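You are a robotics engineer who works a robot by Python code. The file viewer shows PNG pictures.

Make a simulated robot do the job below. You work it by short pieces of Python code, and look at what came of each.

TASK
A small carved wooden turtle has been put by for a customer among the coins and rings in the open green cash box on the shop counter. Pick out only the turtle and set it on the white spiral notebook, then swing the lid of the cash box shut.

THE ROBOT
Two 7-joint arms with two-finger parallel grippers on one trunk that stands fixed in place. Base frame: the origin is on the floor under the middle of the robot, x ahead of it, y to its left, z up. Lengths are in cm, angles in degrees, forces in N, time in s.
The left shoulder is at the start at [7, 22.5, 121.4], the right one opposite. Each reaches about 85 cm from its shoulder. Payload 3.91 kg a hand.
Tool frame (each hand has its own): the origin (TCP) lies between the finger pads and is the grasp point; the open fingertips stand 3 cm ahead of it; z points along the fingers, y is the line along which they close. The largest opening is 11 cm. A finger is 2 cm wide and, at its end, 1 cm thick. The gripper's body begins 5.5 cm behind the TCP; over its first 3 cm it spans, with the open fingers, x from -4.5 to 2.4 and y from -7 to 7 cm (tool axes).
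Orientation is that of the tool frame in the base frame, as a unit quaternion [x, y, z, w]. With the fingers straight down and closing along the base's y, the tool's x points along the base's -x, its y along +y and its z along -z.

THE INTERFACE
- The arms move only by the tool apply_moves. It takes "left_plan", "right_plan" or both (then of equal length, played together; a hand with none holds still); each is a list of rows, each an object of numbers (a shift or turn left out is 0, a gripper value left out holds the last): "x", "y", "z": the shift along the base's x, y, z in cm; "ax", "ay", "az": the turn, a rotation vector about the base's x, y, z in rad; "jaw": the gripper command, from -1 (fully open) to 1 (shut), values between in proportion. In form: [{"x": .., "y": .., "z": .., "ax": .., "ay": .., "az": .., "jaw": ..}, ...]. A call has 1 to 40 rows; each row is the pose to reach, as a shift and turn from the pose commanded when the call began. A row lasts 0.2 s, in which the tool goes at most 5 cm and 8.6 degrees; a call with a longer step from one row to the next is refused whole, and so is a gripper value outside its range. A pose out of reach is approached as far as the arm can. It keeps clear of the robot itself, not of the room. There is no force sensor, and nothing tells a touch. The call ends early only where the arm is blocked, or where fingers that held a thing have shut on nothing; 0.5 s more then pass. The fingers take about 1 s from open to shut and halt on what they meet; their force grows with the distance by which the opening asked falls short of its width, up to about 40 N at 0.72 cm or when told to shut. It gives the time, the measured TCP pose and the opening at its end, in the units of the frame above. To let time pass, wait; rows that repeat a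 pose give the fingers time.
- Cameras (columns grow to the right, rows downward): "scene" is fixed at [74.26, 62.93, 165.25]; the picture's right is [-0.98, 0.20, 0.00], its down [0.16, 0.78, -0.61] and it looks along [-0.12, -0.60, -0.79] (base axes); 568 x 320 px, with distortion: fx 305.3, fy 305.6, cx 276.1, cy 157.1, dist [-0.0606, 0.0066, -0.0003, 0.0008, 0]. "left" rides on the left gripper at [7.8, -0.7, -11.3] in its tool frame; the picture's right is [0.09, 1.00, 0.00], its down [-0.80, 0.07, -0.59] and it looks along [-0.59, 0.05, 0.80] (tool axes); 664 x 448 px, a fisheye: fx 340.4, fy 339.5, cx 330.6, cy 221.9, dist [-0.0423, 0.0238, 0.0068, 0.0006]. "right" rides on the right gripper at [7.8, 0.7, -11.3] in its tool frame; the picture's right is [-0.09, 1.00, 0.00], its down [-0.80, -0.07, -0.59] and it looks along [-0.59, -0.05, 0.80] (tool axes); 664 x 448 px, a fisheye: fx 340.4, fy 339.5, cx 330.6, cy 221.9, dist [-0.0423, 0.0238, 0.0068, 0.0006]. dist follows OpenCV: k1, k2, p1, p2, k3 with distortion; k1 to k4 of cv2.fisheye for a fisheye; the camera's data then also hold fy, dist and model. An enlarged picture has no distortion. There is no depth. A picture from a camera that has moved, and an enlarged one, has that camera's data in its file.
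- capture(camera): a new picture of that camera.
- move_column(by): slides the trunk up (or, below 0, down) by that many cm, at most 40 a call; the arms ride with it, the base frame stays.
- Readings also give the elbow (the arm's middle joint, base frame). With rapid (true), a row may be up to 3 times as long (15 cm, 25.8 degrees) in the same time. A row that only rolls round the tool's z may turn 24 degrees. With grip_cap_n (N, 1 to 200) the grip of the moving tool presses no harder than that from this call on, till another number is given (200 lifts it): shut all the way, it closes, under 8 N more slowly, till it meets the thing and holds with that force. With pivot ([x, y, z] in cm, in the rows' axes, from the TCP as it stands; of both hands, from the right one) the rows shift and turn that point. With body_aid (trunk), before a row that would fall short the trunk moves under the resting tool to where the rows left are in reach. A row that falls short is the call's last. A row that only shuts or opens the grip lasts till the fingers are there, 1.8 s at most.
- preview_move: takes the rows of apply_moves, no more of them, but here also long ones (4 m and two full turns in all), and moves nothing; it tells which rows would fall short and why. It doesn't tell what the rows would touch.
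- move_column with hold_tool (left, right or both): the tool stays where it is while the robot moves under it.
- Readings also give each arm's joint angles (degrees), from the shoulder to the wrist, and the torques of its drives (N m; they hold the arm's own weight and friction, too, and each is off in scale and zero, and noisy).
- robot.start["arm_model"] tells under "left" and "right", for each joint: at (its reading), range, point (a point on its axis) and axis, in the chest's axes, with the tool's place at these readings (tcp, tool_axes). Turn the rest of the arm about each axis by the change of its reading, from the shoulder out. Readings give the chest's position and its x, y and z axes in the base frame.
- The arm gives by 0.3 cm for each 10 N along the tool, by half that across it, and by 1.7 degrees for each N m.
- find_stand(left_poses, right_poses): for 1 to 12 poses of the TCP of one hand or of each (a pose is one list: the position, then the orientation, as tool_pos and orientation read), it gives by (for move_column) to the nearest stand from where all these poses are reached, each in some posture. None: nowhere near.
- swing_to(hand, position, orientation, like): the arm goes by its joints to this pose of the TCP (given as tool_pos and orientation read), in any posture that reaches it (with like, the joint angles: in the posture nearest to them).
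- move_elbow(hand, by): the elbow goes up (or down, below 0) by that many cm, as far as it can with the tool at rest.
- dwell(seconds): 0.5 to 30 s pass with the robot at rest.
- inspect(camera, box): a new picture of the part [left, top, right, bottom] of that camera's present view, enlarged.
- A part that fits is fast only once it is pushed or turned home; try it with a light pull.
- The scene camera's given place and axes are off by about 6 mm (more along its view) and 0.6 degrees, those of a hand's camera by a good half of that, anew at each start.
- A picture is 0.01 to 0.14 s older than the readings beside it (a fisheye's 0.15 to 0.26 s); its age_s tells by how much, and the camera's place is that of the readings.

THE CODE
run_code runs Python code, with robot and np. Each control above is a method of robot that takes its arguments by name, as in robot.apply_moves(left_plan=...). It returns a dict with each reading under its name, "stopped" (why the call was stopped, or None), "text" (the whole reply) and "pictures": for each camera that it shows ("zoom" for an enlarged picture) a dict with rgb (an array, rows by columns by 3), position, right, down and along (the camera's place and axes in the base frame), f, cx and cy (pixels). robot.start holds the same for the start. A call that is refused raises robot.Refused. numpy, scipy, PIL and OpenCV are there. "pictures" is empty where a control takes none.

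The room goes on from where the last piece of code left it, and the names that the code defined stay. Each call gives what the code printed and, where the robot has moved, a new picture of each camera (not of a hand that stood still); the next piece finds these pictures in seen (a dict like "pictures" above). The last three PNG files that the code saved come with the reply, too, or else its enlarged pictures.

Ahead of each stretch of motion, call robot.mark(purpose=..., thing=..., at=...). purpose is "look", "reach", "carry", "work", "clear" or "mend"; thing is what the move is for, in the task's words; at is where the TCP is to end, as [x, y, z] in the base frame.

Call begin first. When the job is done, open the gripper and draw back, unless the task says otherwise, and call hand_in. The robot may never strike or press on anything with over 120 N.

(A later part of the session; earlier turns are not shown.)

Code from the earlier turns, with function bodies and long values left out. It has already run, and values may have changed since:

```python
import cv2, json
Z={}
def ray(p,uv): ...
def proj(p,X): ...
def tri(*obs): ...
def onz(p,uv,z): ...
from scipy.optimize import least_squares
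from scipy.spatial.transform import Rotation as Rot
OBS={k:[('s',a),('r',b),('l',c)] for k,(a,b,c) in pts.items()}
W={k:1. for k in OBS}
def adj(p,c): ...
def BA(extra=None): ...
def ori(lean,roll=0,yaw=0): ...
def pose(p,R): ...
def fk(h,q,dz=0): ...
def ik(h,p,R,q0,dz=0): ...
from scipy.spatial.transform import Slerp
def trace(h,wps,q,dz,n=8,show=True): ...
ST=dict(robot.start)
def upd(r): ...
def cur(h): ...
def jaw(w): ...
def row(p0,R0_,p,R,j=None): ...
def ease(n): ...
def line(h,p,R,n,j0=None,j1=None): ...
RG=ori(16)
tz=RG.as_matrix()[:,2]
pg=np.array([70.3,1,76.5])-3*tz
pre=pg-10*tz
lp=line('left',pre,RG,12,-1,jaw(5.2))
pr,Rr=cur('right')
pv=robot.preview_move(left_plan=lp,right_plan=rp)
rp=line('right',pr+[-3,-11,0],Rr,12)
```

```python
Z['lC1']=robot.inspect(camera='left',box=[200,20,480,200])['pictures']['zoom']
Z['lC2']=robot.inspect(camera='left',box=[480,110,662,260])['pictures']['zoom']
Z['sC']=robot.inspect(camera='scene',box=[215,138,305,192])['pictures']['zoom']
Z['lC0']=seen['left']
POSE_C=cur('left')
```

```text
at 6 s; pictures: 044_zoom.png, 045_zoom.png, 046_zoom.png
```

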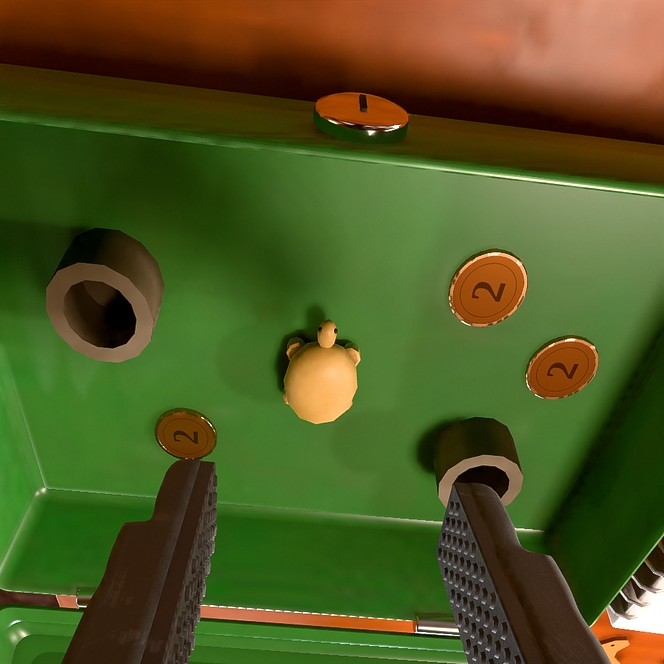

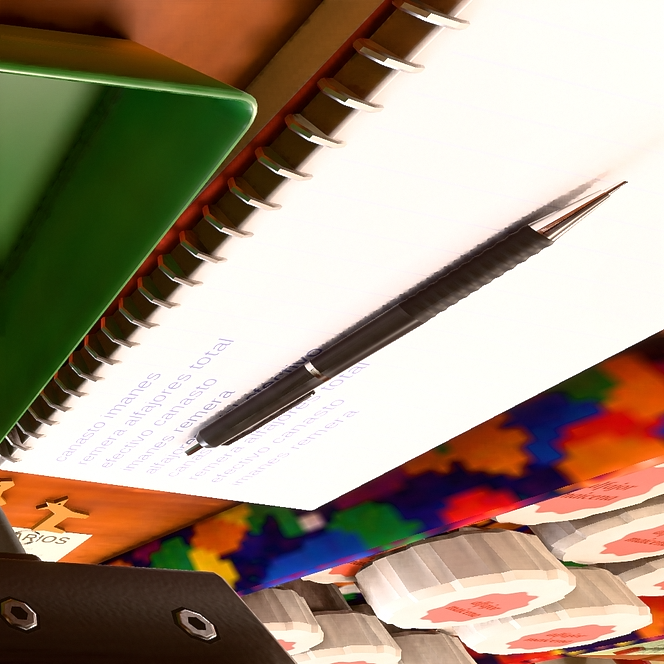

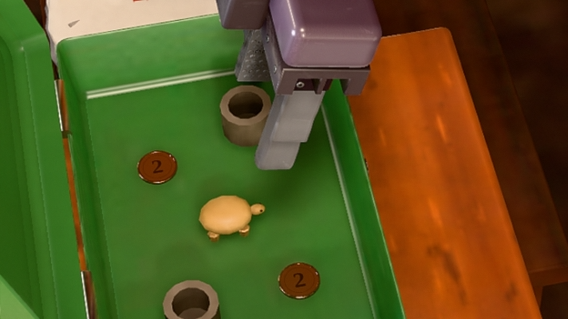

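```python
for k,o in {'turtle shell':[('lC1',(321,382.5))],'head':[('lC1',(327,333.5))],
 'coinA':[('lC1',(185.5,435))],'coinB':[('lC1',(488,289))],'coinC':[('lC1',(563,368.5))],
 'ring1':[('lC1',(99.5,312))],
 'pen tip':[('lC2',(626,182))],'pen end':[('lC2',(188,453))],'nb far +y':[('lC2',(313,510))]}.items(): OBS[k]+=o
C,P,A=BA()
p,Rc=POSE_C
for sy in (-1,1):
    for sx in (1,0.7,-1):
        X=p+Rc.apply([sx,sy*5.29/2,3]);print(sy,sx,proj(A['lC1'],X).round(),proj(Z['lC1'],X).round(), 'scene outer',proj(A['sC'],p+Rc.apply([sx,sy*(5.29/2+.6),3])).round())
```

```text
s [ 0.12 -0.33 -0.43] [0.31 0.34 0.44]
r [ 0.5  -0.18  0.01] [0.19 0.19 0.22]
l [-0.46  0.02  0.87] [-0.43  0.27 -0.19]
turtle shell [70.1   1.33 77.57] [0.17 0.25 0.19] [1.3, 0.6, 0.6, 0.4, 0.2, 1.1]
head [68.16  1.33 77.61] [0.17 0.25 0.19] [0.2, 0.1, 0.8, 0.6, 0.1, 0.6]
coinA [73.55 -3.63 76.79] [0.18 0.25 0.18] [0.7, 0.3, 0.4, 0.7, 0.6, 0.7]
coinB [66.6   6.32 76.77] [0.17 0.25 0.18] [0.6, 0.3, 0.0, 0.1, 0.1, 0.3]
coinC [69.07  9.82 76.79] [0.17 0.26 0.18] [1.0, 0.7, 0.6, 0.0, 0.5]
ring1 [67.56 -5.64 78.78] [0.18 0.25 0.19] [1.0, 0.2, 1.1, 0.4, 0.5, 0.3]
ring2 [73.04  7.82 78.77] [0.17 0.26 0.19] [0.2, 0.3, 0.5, 0.5]
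corner near -y [ 61.85 -10.93  81.34] [0.21 0.29 0.35] [0.1, 1.5, 1.6]
corner near +y [61.91 13.87 80.86] [0.2  0.28 0.34] [3.4, 2.3, 3.6]
corner hinge -y [ 78.38 -11.07  81.34] [0.28 0.31 0.39] [0.7, 1.1, 1.4]
corner hinge +y [78.22 13.7  81.64] [0.25 0.29 0.35] [1.4, 0.5, 0.8]
pen tip [63.12 26.53 80.38] [0.15 0.25 0.19] [0.5, 0.4, 1.0, 0.5, 0.3]
pen end [76.9  23.74 80.43] [0.15 0.26 0.18] [0.8, 1.1, 1.1, 0.5, 0.5]
nb near +y [55.04 37.26 79.82] [0.16 0.26 0.19] [0.5, 0.8, 0.9, 0.6]
nb far +y [81.67 35.01 79.83] [0.15 0.26 0.19] [0.3, 0.5, 0.2, 1.1, 0.5]
nb near -y [53.45 18.51 79.82] [0.16 0.25 0.19] [0.5, 0.5, 0.3, 0.3]
nb far -y [80.11 16.18 79.79] [0.16 0.26 0.19] [0.8, 1.0, 0.2, 0.1]
red near +y [53.33 39.54 78.31] [0.16 0.26 0.21] [0.3, 1.4, 1.6, 1.2]
red near -y [50.42 19.01 78.12] [0.16 0.26 0.21] [1.0, 0.2, 0.5, 0.7]
lid -y tip [ 83.11 -11.03  97.54] [0.24 0.28 0.25] [2.1, 1.2, 2.8]
lid pin -y [83.44 -3.87 89.28] [0.19 0.26 0.2 ] [0.1, 0.1]
lid pin +y [83.38  6.5  89.2 ] [0.18 0.27 0.22] [0.7, 0.7]
lip -y [83.68 -2.19 97.96] [0.23 0.28 0.26] [1.0, 0.8]
-1 1 [207. 451.] [196. 465.] scene outer [270.  71.]
-1 0.7 [207. 463.] [196. 477.] scene outer [265.  71.]
-1 -1 [206. 528.] [197. 537.] scene outer [236.  71.]
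1 1 [439. 471.] [415. 483.] scene outer [291. 160.]
1 0.7 [436. 483.] [413. 494.] scene outer [286. 160.]
1 -1 [421. 545.] [401. 552.] scene outer [256. 160.]
at 6 s; pictures: none, as the robot has not moved
```

```python
def cam2tool(h):
    s=1 if h=='l' else -1
    p,R=(np.array(robot.start[{'l':'left','r':'right'}[h]+'_tool_pos']),Rot.from_quat(robot.start[{'l':'left','r':'right'}[h]+'_orientation']))
    c=Z[h];return R.inv().apply(c['position']-p),R.inv().apply(np.array([c['right'],c['down'],c['along']]))
for h in 'lr': print(cam2tool(h))
print(Rc.inv().apply(Z['lC1']['position']-p),Rc.inv().apply(np.array([Z['lC1'][k] for k in('right','down','along')])))
def toolcam(n):
    o,B=cam2tool(n[0]);q=dict(Z[n]);q['position']=np.array([7.8,-.7 if n[0]=='l' else .7,-11.3]);q['right'],q['down'],q['along']=B;return q
FT=[('lC1',1,-5.29/2,(215,462)),('lC1',1,5.29/2,(453,484)),('lC1',-1,5.29/2,(438,543)),
('l',1,-5.5,(503,432)),('l3',1,-5.5,(511,117)),('l3',-1,-5.5,(521,218)),('lB1',1,-5.5,(578,335)),('lB1',-1,-5.5,(587,420)),('lB2',1,5.5,(560,462)),('lB2',-1,5.5,(531,540)),
('r',1,5.5,(319,490)),('r',-1,5.5,(308,595)),('r2',1,5.5,(310,139)),('r2',-1,5.5,(298,245)),('rB1',1,5.5,(255,388)),('rB1',-1,5.5,(244,478))]
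TC={n:toolcam(n) for n,_,_,_ in FT}
def BA2(sf=0.01,sp=0.08):
    keys=list(OBS);X0=np.array([tri(*[(Z[n],uv) for n,uv in OBS[k]])[0] for k in keys])
    grp=lambda n:(n[0]+(n[1] if len(n)>1 and n[1].isupper() else 'A')) if n[0]!='s' else 's'
    used={n for k in keys for n,_ in OBS[k]}
    G=sorted({grp(n) for n in used}-{'s'});nb=23+6*len(G)
    def cams(v,names):
        C={'s':v[0:6],'r':v[6:12],'l':v[12:18]};F=dict(zip('srl',v[18:21]));D={g:v[23+6*i:29+6*i] for i,g in enumerate(G)}
        A={}
        for n in names:
            q=adj(Z[n],C[n[0]]+D.get(grp(n),0));q['f']=q['f']*(1+F[n[0]])
            if 'fy' in q:q['fy']=q['fy']*(1+F[n[0]])
            A[n]=q
        return C,F,D,A
    def res(v):
        C,F,D,A=cams(v,used);X=v[nb:].reshape(-1,3);r=[]
        for k,x in zip(keys,X):
            for n,uv in OBS[k]: r+=list((proj(A[n],x)-uv)*W.get(k,1.))
        r+=list(C['s']/np.array([.5,.5,.9,.008,.008,.008]))
        for c in 'rl': r+=list(C[c]/np.array([.35,.35,.5,.005,.005,.005]))
        r+=list(v[18:21]/sf);r+=[v[21]/.15,v[22]/.08]
        for g in G:r+=list(D[g]/np.array([sp]*3+[.0015]*3))
        for n,sx,y,uv in FT:
            q=adj(TC[n],C[n[0]]);q['f']=q['f']*(1+F[n[0]]);r+=list((proj(q,[sx*(1+v[21]),y,3+v[22]])-uv)/2.5)
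        P=dict(zip(keys,X))
        for g in (['coinA','coinB','coinC'],['nb near +y','nb far +y','nb near -y','nb far -y'],['ring1','ring2']):
            z=np.array([P[k][2] for k in g]);r+=list((z-z.mean())/0.05)
        return np.array(r)
    s=least_squares(res,np.r_[np.zeros(nb),X0.ravel()],loss='soft_l1',f_scale=2.,x_scale='jac')
    v=s.x;C,F,D,A=cams(v,list(Z));P=dict(zip(keys,v[nb:].reshape(-1,3)))
    sd=np.sqrt(np.diag(np.linalg.inv(s.jac.T@s.jac)))[nb:].reshape(-1,3)
    for c in C: print(c,C[c][:3].round(2),np.degrees(C[c][3:]).round(2),round(F[c],4))
    print('cost',s.cost,'tip',v[21:23].round(2),{g:D[g][:3].round(2) for g in G})
    for n,sx,y,uv in FT:
        q=adj(TC[n],C[n[0]]);q['f']=q['f']*(1+F[n[0]]);print((proj(q,[sx*(1+v[21]),y,3+v[22]])-uv).round(),end=' ')
    print()
    for k,e in zip(keys,sd): print(k,P[k].round(2),e.round(2),[round(float(np.linalg.norm(proj(A[n],P[k])-uv)),1) for n,uv in OBS[k]])
    return C,F,P,A
C,F,P,A=BA2()
```

```text
(array([  8.01122406,  -0.69858386, -11.28264019]), array([[ 0.08829264,  0.99602499, -0.00111763],
       [-0.80047124,  0.07021353, -0.59524228],
       [-0.59280432,  0.05339242,  0.8035119 ]]))
(array([  7.7875244 ,   0.58      , -11.24559752]), array([[-0.08669543,  0.9962    ,  0.0023734 ],
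       [-0.8024872 , -0.0683    , -0.59279621],
       [-0.59039062, -0.0533    ,  0.80528239]]))
[  7.86140074  -0.63391593 -11.20902891] [[ 0.08822751  0.99612373 -0.00140859]
 [-0.80110289  0.07013655 -0.59439249]
 [-0.59198485  0.0534831   0.80417806]]
s [ 0.08 -0.3  -0.09] [0.28 0.31 0.4 ] -0.0003
r [ 0.38 -0.25  0.29] [ 0.21 -0.02  0.04] -0.0022
l [-0.64 -0.3   0.98] [-0.42  0.2  -0.29] 0.0055
cost 29.695458203024046 tip [-0.08 -0.03] {'lA': array([0.  , 0.01, 0.02]), 'lB': array([ 0.02,  0.03, -0.03]), 'lC': array([-0.04, -0.  ,  0.01]), 'rA': array([ 0.03, -0.02,  0.01]), 'rB': array([-0.02, -0.02, -0.01])}
[3. 1.] [-1. -1.] [-3.  8.] [-1. -1.] [-0.  0.] [ 1. -3.] [-0.  0.] [1. 1.] [0. 1.] [ 1. -3.] [ 1. -0.] [-0. -1.] [1. 0.] [-0.  0.] [-1.  0.] [-0.  1.] 
turtle shell [70.16  1.06 77.1 ] [0.11 0.08 0.16] [1.3, 0.5, 0.4, 0.4, 0.3, 1.0]
head [68.22  1.07 77.13] [0.11 0.08 0.16] [0.2, 0.1, 0.7, 0.4, 0.1, 0.6]
coinA [73.63 -3.91 76.3 ] [0.12 0.09 0.16] [0.6, 0.1, 0.4, 0.6, 0.4, 0.9]
coinB [66.64  6.06 76.29] [0.1  0.07 0.15] [0.7, 0.1, 0.2, 0.1, 0.2, 0.3]
coinC [69.12  9.57 76.31] [0.11 0.08 0.16] [1.0, 0.5, 0.5, 0.1, 0.5]
ring1 [67.62 -5.94 78.31] [0.1  0.09 0.16] [1.0, 0.1, 0.5, 0.0, 0.4, 0.4]
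ring2 [73.09  7.57 78.3 ] [0.12 0.08 0.16] [0.3, 0.3, 0.6, 0.6]
corner near -y [ 61.9  -11.22  80.86] [0.15 0.17 0.34] [0.2, 1.6, 1.6]
corner near +y [61.92 13.62 80.41] [0.15 0.14 0.32] [3.3, 2.2, 3.5]
corner hinge -y [ 78.5  -11.36  80.82] [0.25 0.2  0.38] [0.8, 0.8, 1.1]
corner hinge +y [78.27 13.47 81.17] [0.22 0.16 0.34] [1.5, 0.6, 1.0]
pen tip [63.12 26.3  79.9 ] [0.1  0.09 0.14] [0.3, 0.5, 0.5, 0.3, 0.2]
pen end [76.95 23.51 79.93] [0.12 0.1  0.15] [0.8, 1.3, 0.8, 0.6, 0.4]
nb near +y [55.03 37.03 79.3 ] [0.12 0.11 0.16] [0.4, 0.8, 0.8, 0.2]
nb far +y [81.73 34.79 79.3 ] [0.14 0.13 0.16] [0.4, 0.6, 0.4, 0.7, 0.1]
nb near -y [53.44 18.25 79.31] [0.1  0.08 0.16] [0.4, 0.7, 0.8, 0.2]
nb far -y [80.18 15.95 79.28] [0.13 0.1  0.16] [0.6, 0.8, 0.0, 0.1]
red near +y [53.3  39.32 77.76] [0.13 0.12 0.19] [0.4, 1.2, 1.0, 0.3]
red near -y [50.4  18.74 77.65] [0.1  0.08 0.18] [1.0, 0.3, 0.1, 0.1]
lid -y tip [ 83.2  -11.25  97.15] [0.2  0.16 0.22] [2.0, 0.5, 1.6]
lid pin -y [83.53 -4.1  88.88] [0.14 0.1  0.16] [0.3, 0.3]
lid pin +y [83.45  6.26 88.71] [0.14 0.11 0.19] [0.2, 0.3]
lip -y [83.76 -2.39 97.6 ] [0.2  0.15 0.23] [0.9, 0.8]
at 6 s; pictures: none, as the robot has not moved
```

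```python
pg=np.array([70.38,1.06,76.63])-3*tz
robot.mark(purpose='reach',thing='wooden turtle',at=[float(v) for v in pg])
lp=line('left',pg,RG,9,jaw(5.2),jaw(4.4))
print(robot.preview_move(left_plan=lp)['text'])
r=upd(robot.apply_moves(left_plan=lp));print(pg)
Z['lD1']=robot.inspect(camera='left',box=[250,90,440,240])['pictures']['zoom']
Z['sD']=robot.inspect(camera='scene',box=[205,145,300,199])['pictures']['zoom']
Z['rD']=robot.inspect(camera='right',box=[460,115,570,205])['pictures']['zoom']
```

```text
every row is in reach
clock: 8.1
left_tool_pos: [69.82, 0.94, 79.58]
left_orientation: [0.003, 0.99, 0.001, 0.139]
left_gripper_width: 4.38
left_joint angles: [92.9, -15.1, -128.1, 23.6, -62.0, 24.6, 139.1]
left_joint torques: [17.48, 1.16, 1.69, -2.21, 0.23, -0.04, 0.02]
left_elbow: [35.73, 13.25, 108.63]
right_tool_pos: [56.06, -24.65, 107.13]
right_orientation: [0.0, 1.0, 0.0, 0.0]
right_gripper_width: 11.01
right_joint angles: [143.9, 15.8, -146.7, 70.3, -79.8, 58.8, 122.7]
right_joint torques: [17.62, -4.25, 4.54, -4.83, 0.02, 0.31, -0.07]
right_elbow: [25.62, -29.3, 131.07]
left joints allow a turn about the tool's z of: [330.0, -40.0]
trunk travel left (down, up): [-57.9, 36.1]
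chest position: [0.64, -0.12, 108.49]
chest axes: [[1.0, 0.0, -0.0049], [0.0, 1.0, 0.001], [0.0049, -0.001, 1.0]]
[69.55308793  1.06       79.51378509]
at 8 s; pictures: scene, left, 049_zoom.png, 050_zoom.png, 051_zoom.png
```

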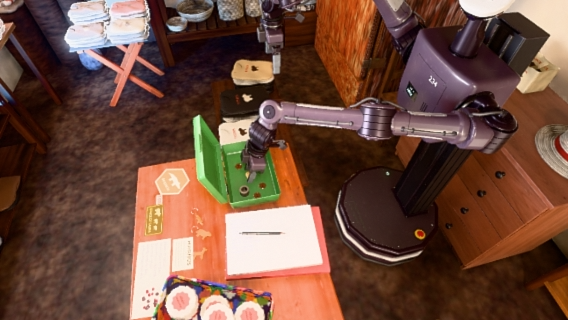

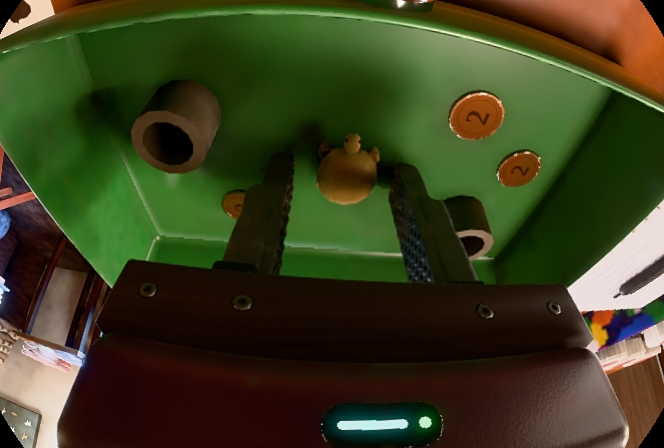

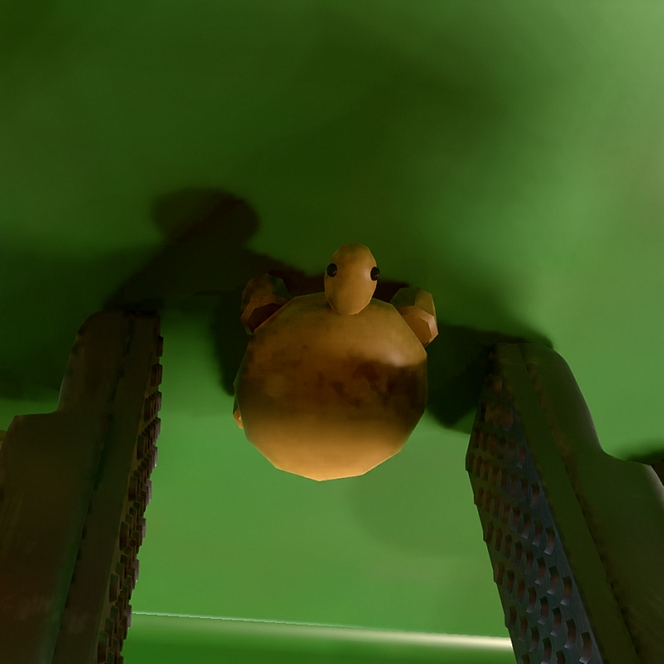

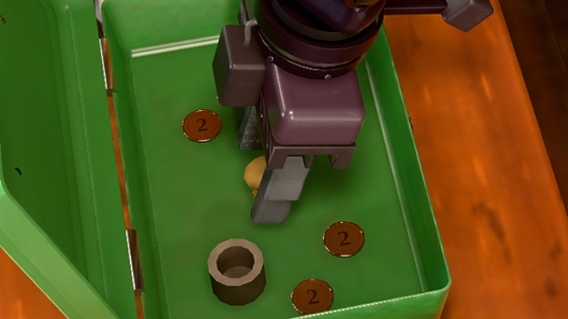

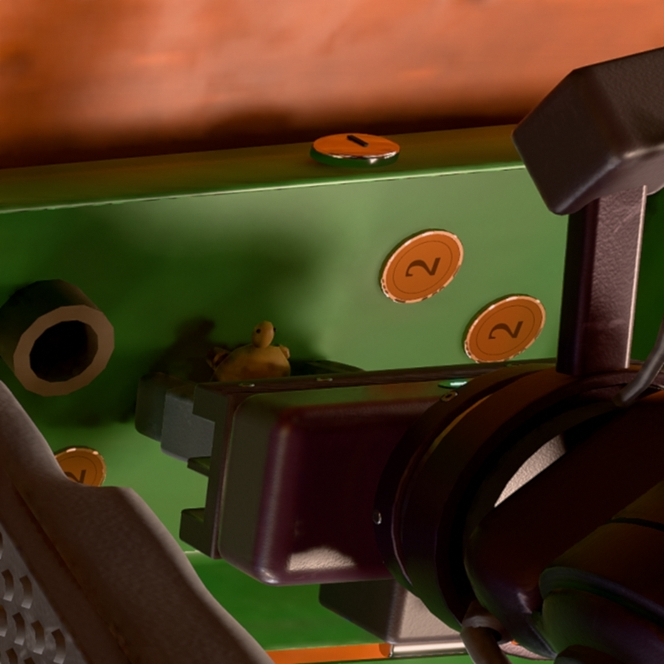

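```python
Z['lD0']=seen['left']
for k,o in {'turtle shell':[('lD1',(331.5,386))],'head':[('lD1',(351,279))],'coinB':[('lD0',(476.5,116.5))],'coinC':[('lD0',(519,169.5))],'ring1':[('lD0',(169,142))]}.items(): OBS[k]+=o
FT+=[('lD1',1,-4.38/2,(158,316)),('lD1',1,4.38/2,(494,345))]
TC={n:toolcam(n) for n,_,_,_ in FT}
C,F,P,A=BA2()
p,Rc=cur('left');print('shell in tool',Rc.inv().apply(P['turtle shell']-p))
```

```text
s [ 0.05 -0.27 -0.12] [0.29 0.3  0.43] -0.0008
r [ 0.39 -0.25  0.22] [ 0.17 -0.11  0.02] -0.0011
l [-0.62 -0.32  0.99] [-0.45  0.14 -0.31] 0.0064
cost 35.934208376324136 tip [-0.08 -0.03] {'lA': array([0.01, 0.01, 0.01]), 'lB': array([ 0.02,  0.03, -0.01]), 'lC': array([-0.09, -0.02,  0.03]), 'lD': array([ 0.07,  0.02, -0.03]), 'rA': array([ 0.03, -0.02,  0.01]), 'rB': array([-0.04, -0.02,  0.  ])}
[3. 1.] [-1. -1.] [-3.  8.] [-2. -1.] [-1. -0.] [ 1. -2.] [-1. -0.] [0. 1.] [1. 1.] [ 1. -3.] [ 1. -0.] [-0. -1.] [1. 0.] [0. 0.] [-1.  0.] [-0.  1.] [7. 0.] [-4. -1.] 
turtle shell [70.23  1.   76.95] [0.09 0.06 0.13] [1.5, 0.6, 0.8, 0.8, 0.6, 0.6, 0.6]
head [68.28  1.   77.07] [0.09 0.06 0.13] [0.2, 0.2, 1.0, 0.7, 0.4, 0.1, 0.4]
coinA [73.71 -3.99 76.21] [0.1  0.08 0.13] [0.6, 0.1, 0.5, 0.6, 0.4, 0.9]
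coinB [66.7   6.01 76.2 ] [0.08 0.06 0.13] [0.7, 0.1, 0.2, 0.1, 0.2, 0.3, 0.1]
coinC [69.18  9.52 76.22] [0.09 0.07 0.13] [1.0, 0.5, 0.6, 0.2, 0.6, 0.4]
ring1 [67.67 -6.01 78.23] [0.08 0.07 0.13] [1.0, 0.2, 0.5, 0.1, 0.5, 0.4, 0.2]
ring2 [73.16  7.52 78.21] [0.09 0.07 0.13] [0.3, 0.4, 0.6, 0.6]
corner near -y [ 61.94 -11.3   80.78] [0.14 0.17 0.33] [0.1, 1.6, 1.7]
corner near +y [61.97 13.58 80.32] [0.14 0.13 0.31] [3.3, 2.2, 3.5]
corner hinge -y [ 78.58 -11.45  80.75] [0.24 0.2  0.37] [0.8, 0.7, 1.0]
corner hinge +y [78.35 13.42 81.08] [0.21 0.15 0.33] [1.5, 0.6, 1.0]
pen tip [63.18 26.28 79.81] [0.09 0.08 0.13] [0.3, 0.5, 0.5, 0.3, 0.2]
pen end [77.03 23.48 79.83] [0.1  0.09 0.13] [0.8, 1.3, 0.8, 0.6, 0.4]
nb near +y [55.08 37.02 79.19] [0.11 0.1  0.14] [0.5, 0.8, 0.8, 0.3]
nb far +y [81.83 34.77 79.19] [0.12 0.12 0.14] [0.3, 0.5, 0.4, 0.6, 0.1]
nb near -y [53.48 18.22 79.2 ] [0.08 0.07 0.14] [0.4, 0.8, 0.9, 0.2]
nb far -y [80.27 15.9  79.17] [0.11 0.08 0.14] [0.6, 0.8, 0.0, 0.1]
red near +y [53.36 39.31 77.64] [0.11 0.11 0.17] [0.4, 1.2, 1.0, 0.3]
red near -y [50.44 18.72 77.55] [0.09 0.07 0.16] [0.9, 0.3, 0.2, 0.0]
lid -y tip [ 83.27 -11.32  97.11] [0.19 0.16 0.21] [2.0, 0.5, 1.5]
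lid pin -y [83.61 -4.17 88.83] [0.12 0.09 0.15] [0.3, 0.3]
lid pin +y [83.54  6.2  88.64] [0.13 0.11 0.18] [0.2, 0.2]
lip -y [83.83 -2.44 97.57] [0.19 0.15 0.23] [0.9, 0.8]
shell in tool [0.32990139 0.05813754 2.6403095 ]
at 8 s; pictures: none, as the robot has not moved
```

```python
robot.mark(purpose='reach',thing='wooden turtle',at=[69.7,1.0,79.4])
r=upd(robot.apply_moves(left_plan=[dict(x=-0.1,y=0.05,z=-0.15,jaw=jaw(3.6)),dict(x=-0.1,y=0.05,z=-0.15,jaw=1)],grip_cap_n=10))
Z['lE1']=robot.inspect(camera='left',box=[250,90,440,240])['pictures']['zoom']
GRASP=cur('left')
```

```text
clock: 10.2
left_tool_pos: [69.67, 0.89, 79.49]
left_orientation: [0.002, 0.99, 0.001, 0.144]
left_gripper_width: 2.49
left_joint angles: [93.5, -13.3, -125.6, 26.5, -62.1, 21.9, 139.1]
left_joint torques: [14.88, 0.44, 1.55, -1.62, -0.58, 0.34, 0.04]
left_elbow: [36.0, 14.1, 108.92]
right_tool_pos: [56.04, -24.64, 107.13]
right_orientation: [0.0, 1.0, 0.0, 0.0]
right_gripper_width: 11.01
right_joint angles: [143.8, 15.8, -146.8, 70.1, -79.8, 58.9, 122.6]
right_joint torques: [18.39, -4.3, 4.46, -3.76, -0.02, 0.34, 0.0]
right_elbow: [25.59, -29.52, 131.12]
left joints allow a turn about the tool's z of: [330.0, -40.0]
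trunk travel left (down, up): [-57.9, 36.1]
chest position: [0.59, -0.13, 108.49]
chest axes: [[1.0, 0.0, -0.0044], [0.0, 1.0, 0.001], [0.0044, -0.001, 1.0]]
at 10 s; pictures: scene, left, 054_zoom.png
```

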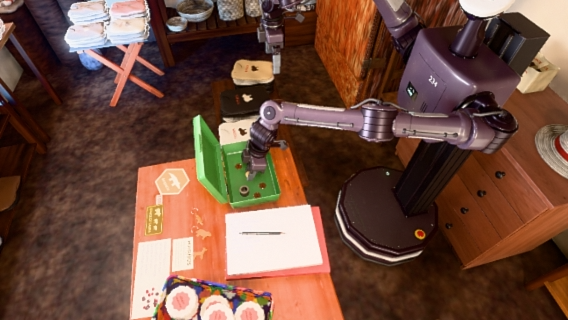

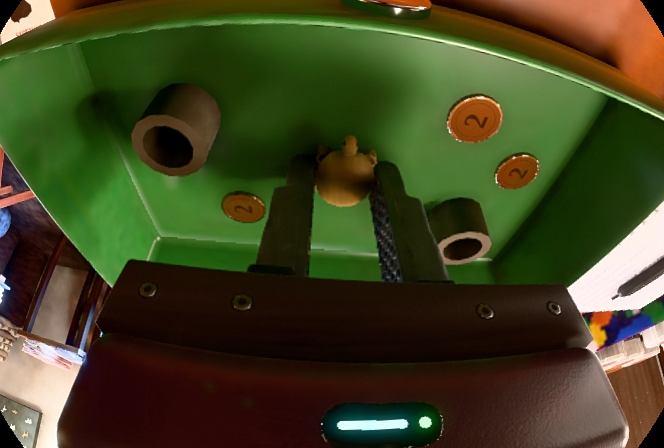

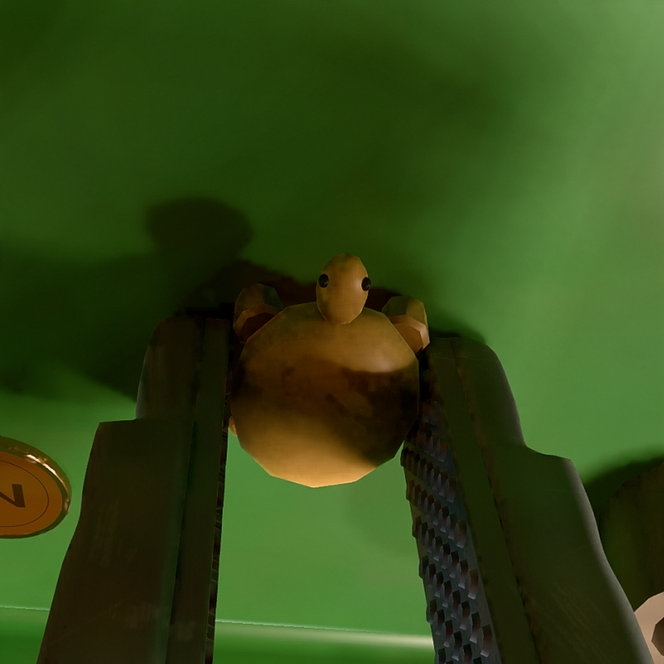

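```python
def bez(Pts,t):
    Pts=[np.array(q,float) for q in Pts]
    while len(Pts)>1: Pts=[a*(1-t)+b*t for a,b in zip(Pts,Pts[1:])]
    return Pts[0]
p0,Ra=cur('left')
pp=p0+[61.5-70.23,30.3-1.0,3.2]
ctrl=[p0,p0+[-2.5,0,13],pp+[0,0,9],pp]
lp=[row(p0,Ra,bez(ctrl,t),Ra) for t in ease(20)]
print(robot.preview_move(left_plan=lp)['text'],pp)
robot.mark(purpose='carry',thing='wooden turtle to the white spiral notebook',at=[float(v) for v in pp])
r=upd(robot.apply_moves(left_plan=lp))
Z['lF1']=robot.inspect(camera='left',box=[250,90,440,240])['pictures']['zoom']
Z['sF']=robot.inspect(camera='scene',box=[245,215,340,269])['pictures']['zoom']
```

```text
every row is in reach [60.94 30.19 82.69]
clock: 14.4
left_tool_pos: [60.7, 30.55, 82.68]
left_orientation: [0.002, 0.99, 0.001, 0.144]
left_gripper_width: 2.47
left_joint angles: [110.6, 46.3, -122.2, 84.4, -61.0, 5.6, 128.5]
left_joint torques: [11.99, -3.68, 4.69, -0.48, 0.56, 0.16, 0.06]
left_elbow: [27.76, 42.95, 115.07]
right_tool_pos: [56.02, -24.33, 107.24]
right_orientation: [0.0, 1.0, -0.001, 0.0]
right_gripper_width: 11.01
right_joint angles: [143.9, 15.5, -147.0, 69.9, -80.0, 59.2, 122.3]
right_joint torques: [17.73, -3.57, 4.81, -5.13, 0.03, 0.37, -0.01]
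right_elbow: [25.95, -29.63, 130.75]
left joints allow a turn about the tool's z of: [310.0, -50.0]
trunk travel left (down, up): [-57.9, 36.1]
chest position: [0.47, 0.07, 108.3]
chest axes: [[1.0, 0.0001, -0.0038], [-0.0001, 1.0, -0.0003], [0.0038, 0.0003, 1.0]]
at 14 s; pictures: scene, left, 058_zoom.png, 059_zoom.png
```

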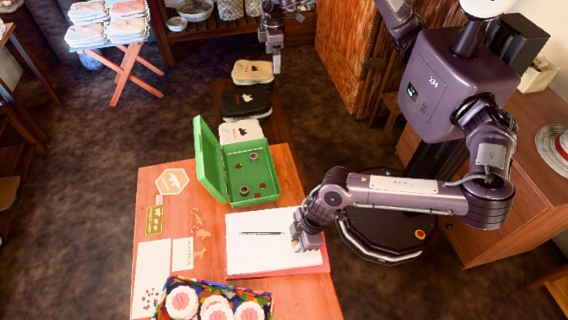

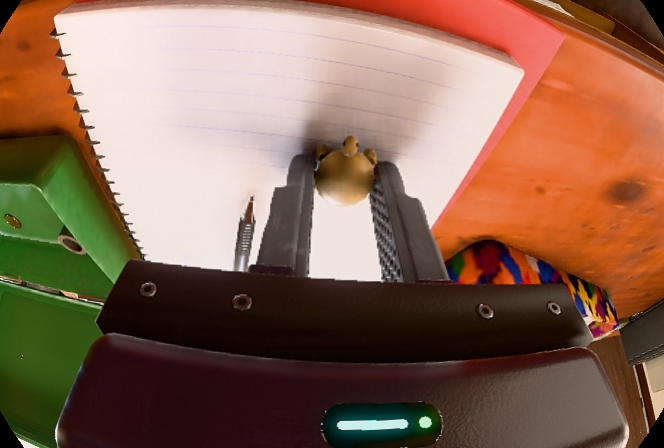

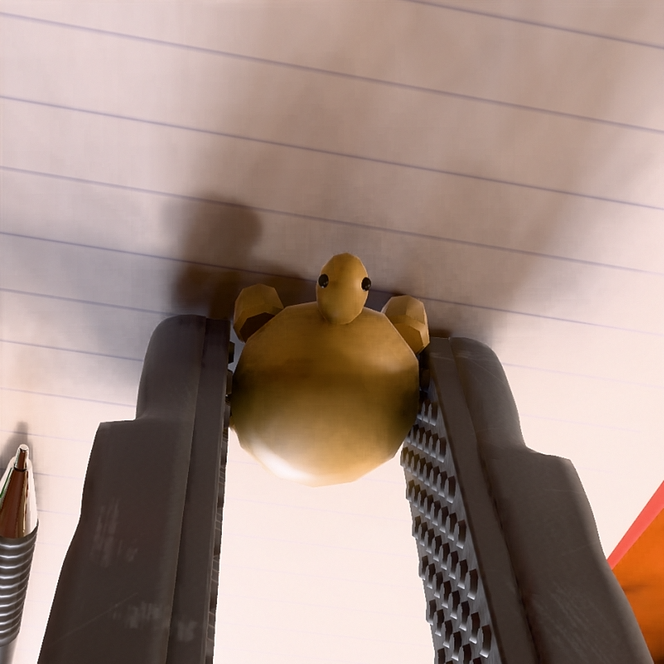

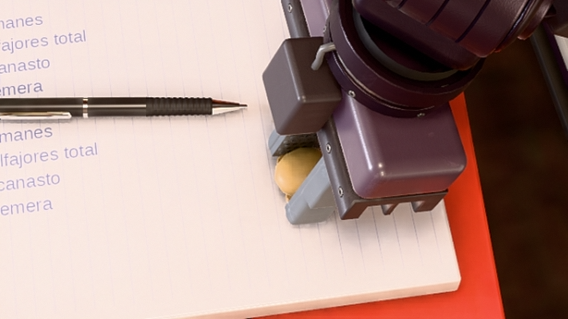

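```python
def ony(p,uv,y):
    o,d=ray(p,uv);return (o+d*(y-o[1])/d[1]).round(2)
def cal(p,h):
    q=adj(p,C[h]);q['f']=q['f']*(1+F[h])
    if 'fy' in q:q['fy']=q['fy']*(1+F[h])
    return q
print('hinge -y end',tri((A['r'],(112,542)),(A['l'],(240,506)),(A['lB1'],(252,505)),(A['rB1'],(96,551))))
print('hinge -y other',tri((A['r'],(184,539)),(A['l'],(311,513)),(A['lB1'],(331,513)),(A['rB1'],(174,546))))
print('hinge +y end',tri((A['r'],(440,517)),(A['l'],(555,530)),(A['lB1'],(573,529)),(A['s5'],(258,213))))
for uv in [(182,30),(157,42),(146,46)]: print('s4',uv,ony(A['s4'],uv,-11.4))
for uv in [(178,140),(187,243)]: print('lip',uv,ony(A['s4'],uv,-2.5 if uv[1]<200 else 4.5))
for uv in [(118,118),(92,128),(80,124),(258,262),(228,266),(217,269)]: print('s5',uv,ony(A['s5'],uv,13.4))
print('lock',tri((A['lC1'],(363,103)),(A['r'],(292,184)),(A['lB1'],(350,203)),(A['rB1'],(304,178))))
Z['sL']=robot.inspect(camera='scene',box=[160,118,255,172])['pictures']['zoom']
Z['sL2']=robot.inspect(camera='scene',box=[165,158,260,212])['pictures']['zoom']
Z['rL']=robot.inspect(camera='right',box=[500,215,620,340])['pictures']['zoom']
```

```text
hinge -y end (array([78.56, -7.97, 81.28]), [0.05, 0.07, 0.05, 0.07])
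hinge -y other (array([78.81, -3.92, 81.08]), [0.07, 0.18, 0.14, 0.14])
hinge +y end (array([78.65, 10.09, 81.19]), [0.03, 0.04, 0.02, 0.02])
s4 (182, 30) [ 83.26 -11.4   96.9 ]
s4 (157, 42) [ 84.76 -11.4   96.29]
s4 (146, 46) [ 85.4  -11.4   96.11]
lip (178, 140) [83.87 -2.5  97.56]
lip (187, 243) [83.85  4.5  97.48]
s5 (118, 118) [83.55 13.4  96.83]
s5 (92, 128) [84.82 13.4  96.4 ]
s5 (80, 124) [85.27 13.4  96.88]
s5 (258, 262) [78.96 13.4  81.7 ]
s5 (228, 266) [80.54 13.4  81.86]
s5 (217, 269) [81.13 13.4  81.77]
lock (array([61.55,  1.01, 78.88]), [0.08, 0.03, 0.03, 0.03])
at 14 s; pictures: 061_zoom.png, 062_zoom.png, 063_zoom.png
```

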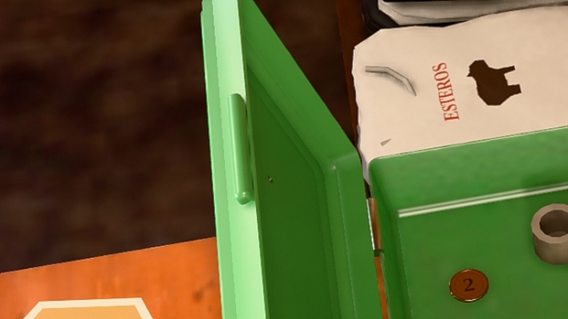

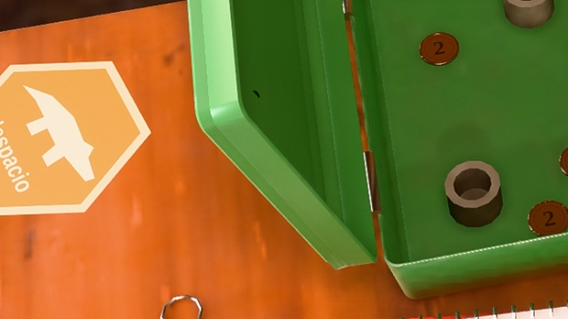

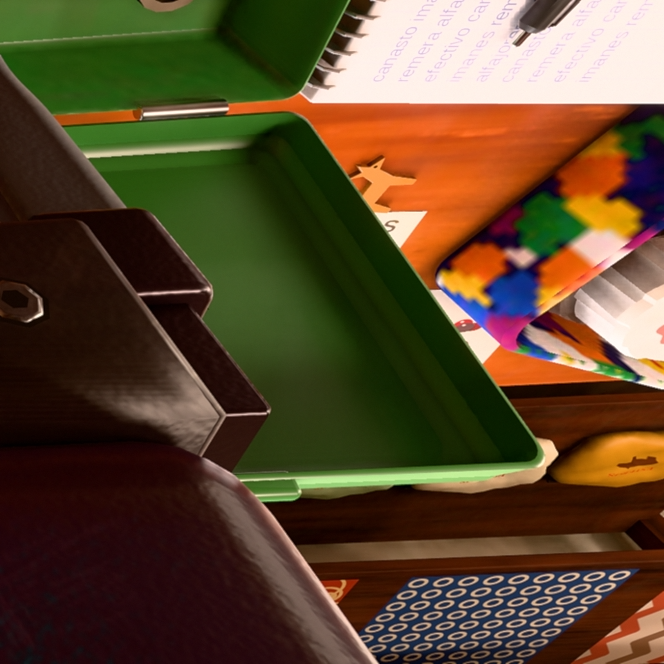

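```python
rL=cal(Z['rL'],'r');sL=cal(Z['sL'],'s')
print('tab +y end',tri((rL,(296,497)),(A['s4'],(186,238)),(sL,(244,198))), 'base',tri((rL,(299,479)),(A['s4'],(192,246))))
print('lid +y corner',tri((rL,(542,462)),(A['s5'],(120,119))))
H=np.array([78.65,81.15])
def lidpt(th,r,n):
    t=np.radians(th);return H+r*np.array([-np.cos(t),np.sin(t)])+n*np.array([np.sin(t),np.cos(t)])
def rn(th,X):
    t=np.radians(th);d=np.array(X)-H;return np.array([d@[-np.cos(t),np.sin(t)],d@[np.sin(t),np.cos(t)]]).round(2)
LID=[(0.3,0),(16.75,0),(16.75,.1),(17.6,.1),(17.6,.7),(16.75,.7),(16.75,1.7),(16.25,2.4),(15.2,2.8),(1.8,2.8),(.8,2.4),(.3,1.7)]
def axes(le):
    a=np.radians(le);return np.array([np.sin(a),-np.cos(a)]),np.array([np.cos(a),np.sin(a)])
def outer_tcp(th,le,w,d,gap=0):
    t,u=axes(le);tab=lidpt(th,17.6,.7)
    top=max(lidpt(th,*q)@u for q in LID[3:8])
    tip=t*(tab@t+d)+u*(top+gap);return tip-3*t-w/2*u
def inner_tcp(th,le,w,d):
    t,u=axes(le);tab=lidpt(th,17.6,.1)
    low=min(lidpt(th,*q)@u for q in LID[1:4])
    tip=t*(tab@t+d)+u*low;return tip-3*t+w/2*u
YL=3.2
for le,w in ((47,11),(47,9),(50,9),(52,8),(55,9)):
    X=outer_tcp(106.2,le,w,3.4,.6);p0,Ra=cur('left')
    t,u=axes(le)
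    rows=[row(p0,Ra,p0+[0,0,8],Ra),row(p0,Ra,[X[0]-6,YL,X[1]+7],ori(le,-90)),row(p0,Ra,[X[0],YL,X[1]],ori(le,-90))]
    print(le,w,X.round(2),'inner tip r,n',rn(106.2,X+3*t-w/2*u),robot.preview_move(left_plan=rows)['text'])
    trace('left',[('up',p0+[0,0,8],Ra),('pre',[X[0]-6,YL,X[1]+7],ori(le,-90)),('lid',[X[0],YL,X[1]],ori(le,-90))],np.array(ST['left_joint angles']),-13)
```

```text
tab +y end (array([83.91,  4.51, 97.91]), [0.27, 0.09, 0.19]) base (array([83.68,  4.7 , 97.51]), [0.08, 0.08])
lid +y corner (array([83.57, 13.62, 97.25]), [0.2, 0.2])
47 11 [81.18 94.  ] inner tip r,n [ 6.78 -0.95] every row is in reach
   up [ 118.   45. -120.   83.  -69.   11.  127.] err 0.0 elbow [ 27.  43. 118.] J5 [ 52.  29. 116.] J6 [ 55.  31. 109.]
   pre [ 122.   -1. -131.   58.  -47.    6.   67.] err 0.0 elbow [ 33.  21. 123.] J5 [ 55.   3. 119.] J6 [ 61.   3. 114.]
   lid [ 104.  -11. -139.   30.  -40.   13.   62.] err 0.0 elbow [ 36.  15. 114.] J5 [ 61.   2. 111.] J6 [ 67.   3. 107.]
47 9 [81.87 94.73] inner tip r,n [ 8.57 -0.05] every row is in reach
   up [ 118.   45. -120.   83.  -69.   11.  127.] err 0.0 elbow [ 27.  43. 118.] J5 [ 52.  29. 116.] J6 [ 55.  31. 109.]
   pre [ 121.   -2. -132.   55.  -47.    8.   67.] err 0.0 elbow [ 33.  20. 123.] J5 [ 56.   3. 119.] J6 [ 62.   3. 115.]
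   lid [ 103.  -14. -142.   24.  -40.   17.   62.] err 0.0 elbow [ 36.  14. 113.] J5 [ 61.   2. 111.] J6 [ 68.   3. 108.]
50 9 [82.03 94.61] inner tip r,n [8.54 0.42] every row is in reach
   up [ 118.   45. -120.   83.  -69.   11.  127.] err 0.0 elbow [ 27.  43. 118.] J5 [ 52.  29. 116.] J6 [ 55.  31. 109.]
   pre [ 121.   -1. -132.   58.  -45.    4.   68.] err 0.0 elbow [ 33.  20. 123.] J5 [ 55.   3. 118.] J6 [ 61.   3. 114.]
   lid [ 104.  -11. -140.   30.  -38.   11.   62.] err 0.0 elbow [ 36.  15. 114.] J5 [ 61.   3. 111.] J6 [ 67.   3. 107.]
52 8 [82.45 94.93] inner tip r,n [9.47 1.11] every row is in reach
   up [ 118.   45. -120.   83.  -69.   11.  127.] err 0.0 elbow [ 27.  43. 118.] J5 [ 52.  29. 116.] J6 [ 55.  31. 109.]
   pre [ 121.   -1. -132.   58.  -44.    2.   68.] err 0.0 elbow [ 33.  21. 123.] J5 [ 55.   3. 118.] J6 [ 61.   3. 114.]
   lid [ 104.  -11. -139.   30.  -37.    8.   63.] err 0.0 elbow [ 36.  16. 114.] J5 [ 61.   3. 110.] J6 [ 67.   3. 107.]
55 9 [82.32 94.43] inner tip r,n [8.55 1.21] every row is in reach
   up [ 118.   45. -120.   83.  -69.   11.  127.] err 0.0 elbow [ 27.  43. 118.] J5 [ 52.  29. 116.] J6 [ 55.  31. 109.]
   pre [ 122.    0. -133.   62.  -42.   -3.   70.] err 0.0 elbow [ 33.  21. 123.] J5 [ 55.   3. 117.] J6 [ 61.   3. 112.]
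   lid [ 105.   -9. -139.   36.  -35.    2.   64.] err 0.0 elbow [ 36.  17. 115.] J5 [ 60.   3. 109.] J6 [ 67.   3. 105.]
at 14 s; pictures: scene
```

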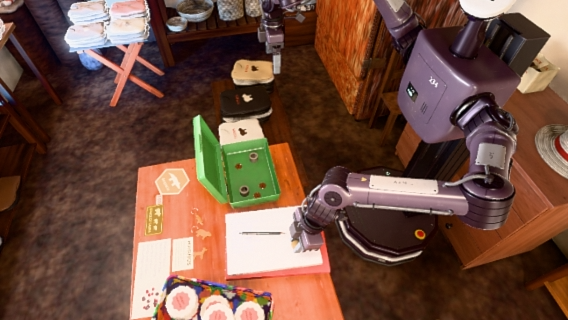

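```python
def sm(x): x=np.clip(x,0,1);return x*x*(3-2*x)
def hand_pts(p,R,w):
    q=[]
    for s in(-1,1):
        for z in np.linspace(-5.5,3,18):
            for x in(-1,1):
                for y in(w/2,w/2+(1 if z>0.5 else 1.5)): q.append([x,s*y,z])
    for x in(-4.5,2.4):
        for y in np.linspace(-7,7,8):
            for z in(-5.5,-8.5): q.append([x,y,z])
    for d in np.array(np.meshgrid([-2,2],[-2,2],[-2,2])).T.reshape(-1,3): q.append(np.array([7.8,-.7,-11.3])+d)
    return p+R.apply(np.array(q))
def dist_lid(Q,th):
    poly=np.array([lidpt(th,*q) for q in LID],np.float32);out=[]
    for q in Q:
        d=-cv2.pointPolygonTest(poly,(float(q[0]),float(q[2])),True);dy=max(q[1]-13.7,-11.6-q[1],0)
        out.append(np.hypot(max(d,0),dy) if dy>0 else d)
    return min(out)
X=outer_tcp(106.2,47,11,3.4,.6);pl=np.array([X[0],YL,X[1]]);RL=ori(47,-90)
t,u=axes(47);t3=np.array([t[0],0,t[1]]);u3=np.array([u[0],0,u[1]])
def transit():
    p0,Ra=cur('left');sl=Slerp([0,1],Rot.concatenate([Ra,RL]))
    ctrl=[p0,p0+[-1,0,16],pl-13*t3+3*u3,pl];out=[];N=24
    for i,s in enumerate(ease(N)):
        f=(i+1)/N
        out.append((bez(ctrl,s),sl(sm((f-.12)/.72)),4.2+(11-4.2)*sm((f-.17)/.35)))
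    return out
path=transit();prev=cur('left')
for p,R,w in path:
    Q=hand_pts(p,R,w)
    print(p.round(1),round(w,1),'step',round(np.linalg.norm(p-prev[0]),1),round(np.degrees((R*prev[1].inv()).magnitude()),1),'minz',Q[:,2].min().round(1),'lid',round(dist_lid(Q,106.2),2));prev=(p,R)
p0,Ra=cur('left');print(robot.preview_move(left_plan=[row(p0,Ra,p,R,jaw(w)) for p,R,w in path])['text'])
```

```text
[60.7 30.5 82.9] 4.2 step 0.2 0.0 minz 79.8 lid 19.59
[60.7 30.5 83.6] 4.2 step 0.7 0.0 minz 80.4 lid 19.77
[60.7 30.4 84.7] 4.2 step 1.1 0.0 minz 81.5 lid 19.98
[60.7 30.1 86.1] 4.2 step 1.4 1.1 minz 82.9 lid 20.19
[60.9 29.6 87.7] 4.4 step 1.7 2.8 minz 84.4 lid 20.38
[61.2 28.8 89.4] 5.1 step 2.0 4.2 minz 86.0 lid 20.38
[61.8 27.6 91.3] 6.1 step 2.2 5.4 minz 87.6 lid 19.67
[62.6 26.  93. ] 7.3 step 2.5 6.4 minz 89.1 lid 18.81
[63.6 24.1 94.7] 8.5 step 2.7 7.1 minz 90.3 lid 17.91
[64.8 21.9 96.2] 9.6 step 2.9 7.7 minz 91.3 lid 16.89
[66.2 19.4 97.5] 10.4 step 3.1 8.0 minz 92.1 lid 14.98
[67.8 16.9 98.5] 10.9 step 3.1 8.1 minz 92.6 lid 11.96
[69.4 14.3 99.2] 11.0 step 3.1 8.0 minz 93.0 lid 8.93
[71.1 11.9 99.5] 11.0 step 3.0 7.7 minz 93.1 lid 6.7
[72.8  9.7 99.5] 11.0 step 2.8 7.2 minz 92.9 lid 5.39
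[74.4  7.8 99.2] 11.0 step 2.5 6.4 minz 92.5 lid 4.21
[75.9  6.2 98.7] 11.0 step 2.2 5.4 minz 91.9 lid 2.95
[77.3  5.  97.9] 11.0 step 2.0 4.2 minz 91.1 lid 1.8
[78.5  4.2 97.1] 11.0 step 1.7 2.8 minz 90.3 lid 1.15
[79.4  3.6 96.2] 11.0 step 1.4 1.2 minz 89.4 lid 1.0
[80.2  3.3 95.3] 11.0 step 1.2 0.0 minz 88.5 lid 0.92
[80.7  3.2 94.6] 11.0 step 0.9 0.0 minz 87.8 lid 0.77
[81.1  3.2 94.2] 11.0 step 0.6 0.0 minz 87.4 lid 0.68
[81.2  3.2 94. ] 11.0 step 0.2 0.0 minz 87.2 lid 0.61
every row is in reach
at 14 s; pictures: scene
```

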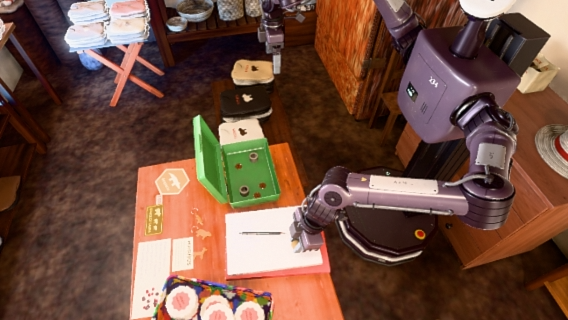

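```python
robot.mark(purpose='clear',thing='wooden turtle',at=[float(v) for v in cur('left')[0]])
r=upd(robot.apply_moves(left_plan=[dict(jaw=jaw(4.2))]))
Z['lG1']=robot.inspect(camera='left',box=[250,90,440,240])['pictures']['zoom']
```

```text
clock: 15.2
left_tool_pos: [60.72, 30.58, 82.67]
left_orientation: [0.002, 0.99, 0.0, 0.143]
left_gripper_width: 4.21
left_joint angles: [110.6, 46.4, -122.2, 84.4, -61.0, 5.4, 128.5]
left_joint torques: [12.63, -2.99, 4.45, 0.15, 0.59, 0.36, 0.05]
left_elbow: [28.17, 42.92, 115.14]
right_tool_pos: [56.06, -24.32, 107.2]
right_orientation: [0.0, 1.0, -0.001, 0.0]
right_gripper_width: 11.01
right_joint angles: [143.8, 15.5, -147.1, 69.7, -80.0, 59.2, 122.2]
right_joint torques: [18.7, -3.79, 4.9, -4.28, -0.05, 0.32, -0.02]
right_elbow: [25.51, -29.51, 130.75]
left joints allow a turn about the tool's z of: [310.0, -50.0]
trunk travel left (down, up): [-57.9, 36.1]
chest position: [0.47, 0.08, 108.29]
chest axes: [[1.0, 0.0001, -0.0038], [-0.0001, 1.0, -0.0004], [0.0038, 0.0004, 1.0]]
at 15 s; pictures: scene, left, 073_zoom.png
```

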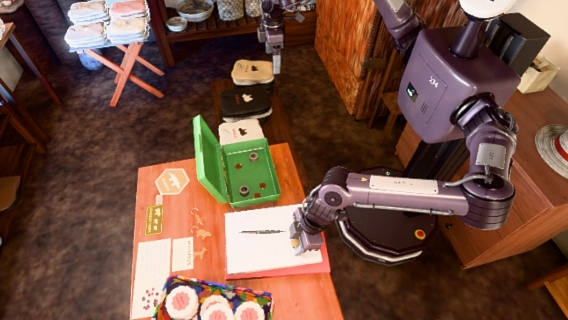

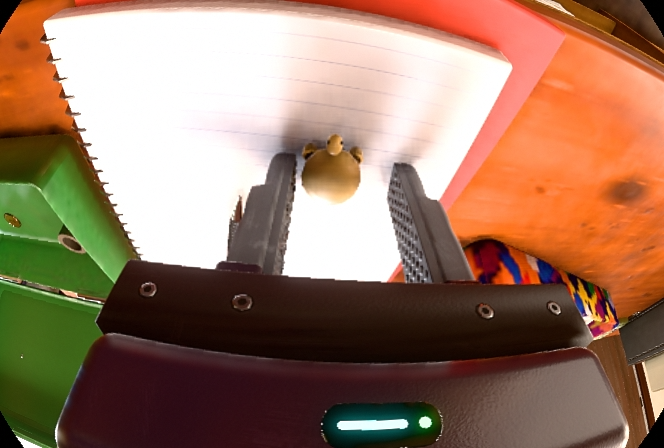

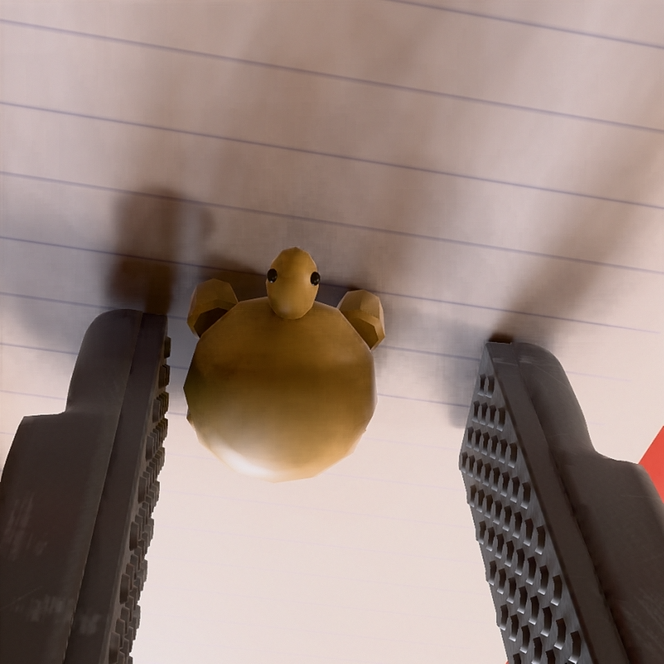

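```python
lG=cal(seen['left'],'l')
print('nb corners now',onz(lG,(511,66),79.2),onz(lG,(44,22),79.2),'before',onz(lG,(523,71),79.2),onz(lG,(54,20),79.2))
path=transit();p0,Ra=cur('left')
lp=[row(p0,Ra,p,R,jaw(4.2+(11-4.2)*sm(((i+1)/24-.17)/.27))) for i,(p,R,w) in enumerate(path)]
robot.mark(purpose='reach',thing='lid of the cash box',at=[float(v) for v in pl])
r=upd(robot.apply_moves(left_plan=lp));print(pl)
Z['lH1']=robot.inspect(camera='left',box=[100,20,600,320])['pictures']['zoom']
Z['sH']=robot.inspect(camera='scene',box=[160,105,300,200])['pictures']['zoom']
Z['sH2']=robot.inspect(camera='scene',box=[205,195,350,285])['pictures']['zoom']
```

```text
nb corners now [54.94 36.37 79.2 ] [53.56 17.88 79.2 ] before [55.   36.97 79.2 ] [53.58 18.47 79.2 ]
clock: 21.1
left_tool_pos: [81.37, 3.07, 93.65]
left_orientation: [0.646, 0.65, 0.283, 0.282]
left_gripper_width: 10.9
left_joint angles: [102.7, -8.7, -126.9, 29.8, -45.6, 5.0, 52.5]
left_joint torques: [19.9, 2.79, 2.26, -3.73, 1.47, -0.83, 0.01]
left_elbow: [36.15, 16.31, 113.73]
right_tool_pos: [56.23, -24.58, 107.17]
right_orientation: [0.0, 1.0, 0.0, 0.0]
right_gripper_width: 11.01
right_joint angles: [144.0, 15.8, -146.8, 70.2, -79.9, 58.9, 122.5]
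right_joint torques: [18.33, -3.32, 4.93, -4.42, 0.03, 0.31, -0.05]
right_elbow: [25.32, -29.72, 130.93]
left joints allow a turn about the tool's z of: [240.0, -270.0]
trunk travel left (down, up): [-57.9, 36.1]
chest position: [0.5, -0.11, 108.43]
chest axes: [[1.0, 0.0, -0.0053], [0.0, 1.0, 0.0009], [0.0053, -0.0009, 1.0]]
[81.18319856  3.2        93.99944261]
at 21 s; pictures: scene, left, 076_zoom.png, 077_zoom.png, 078_zoom.png
```

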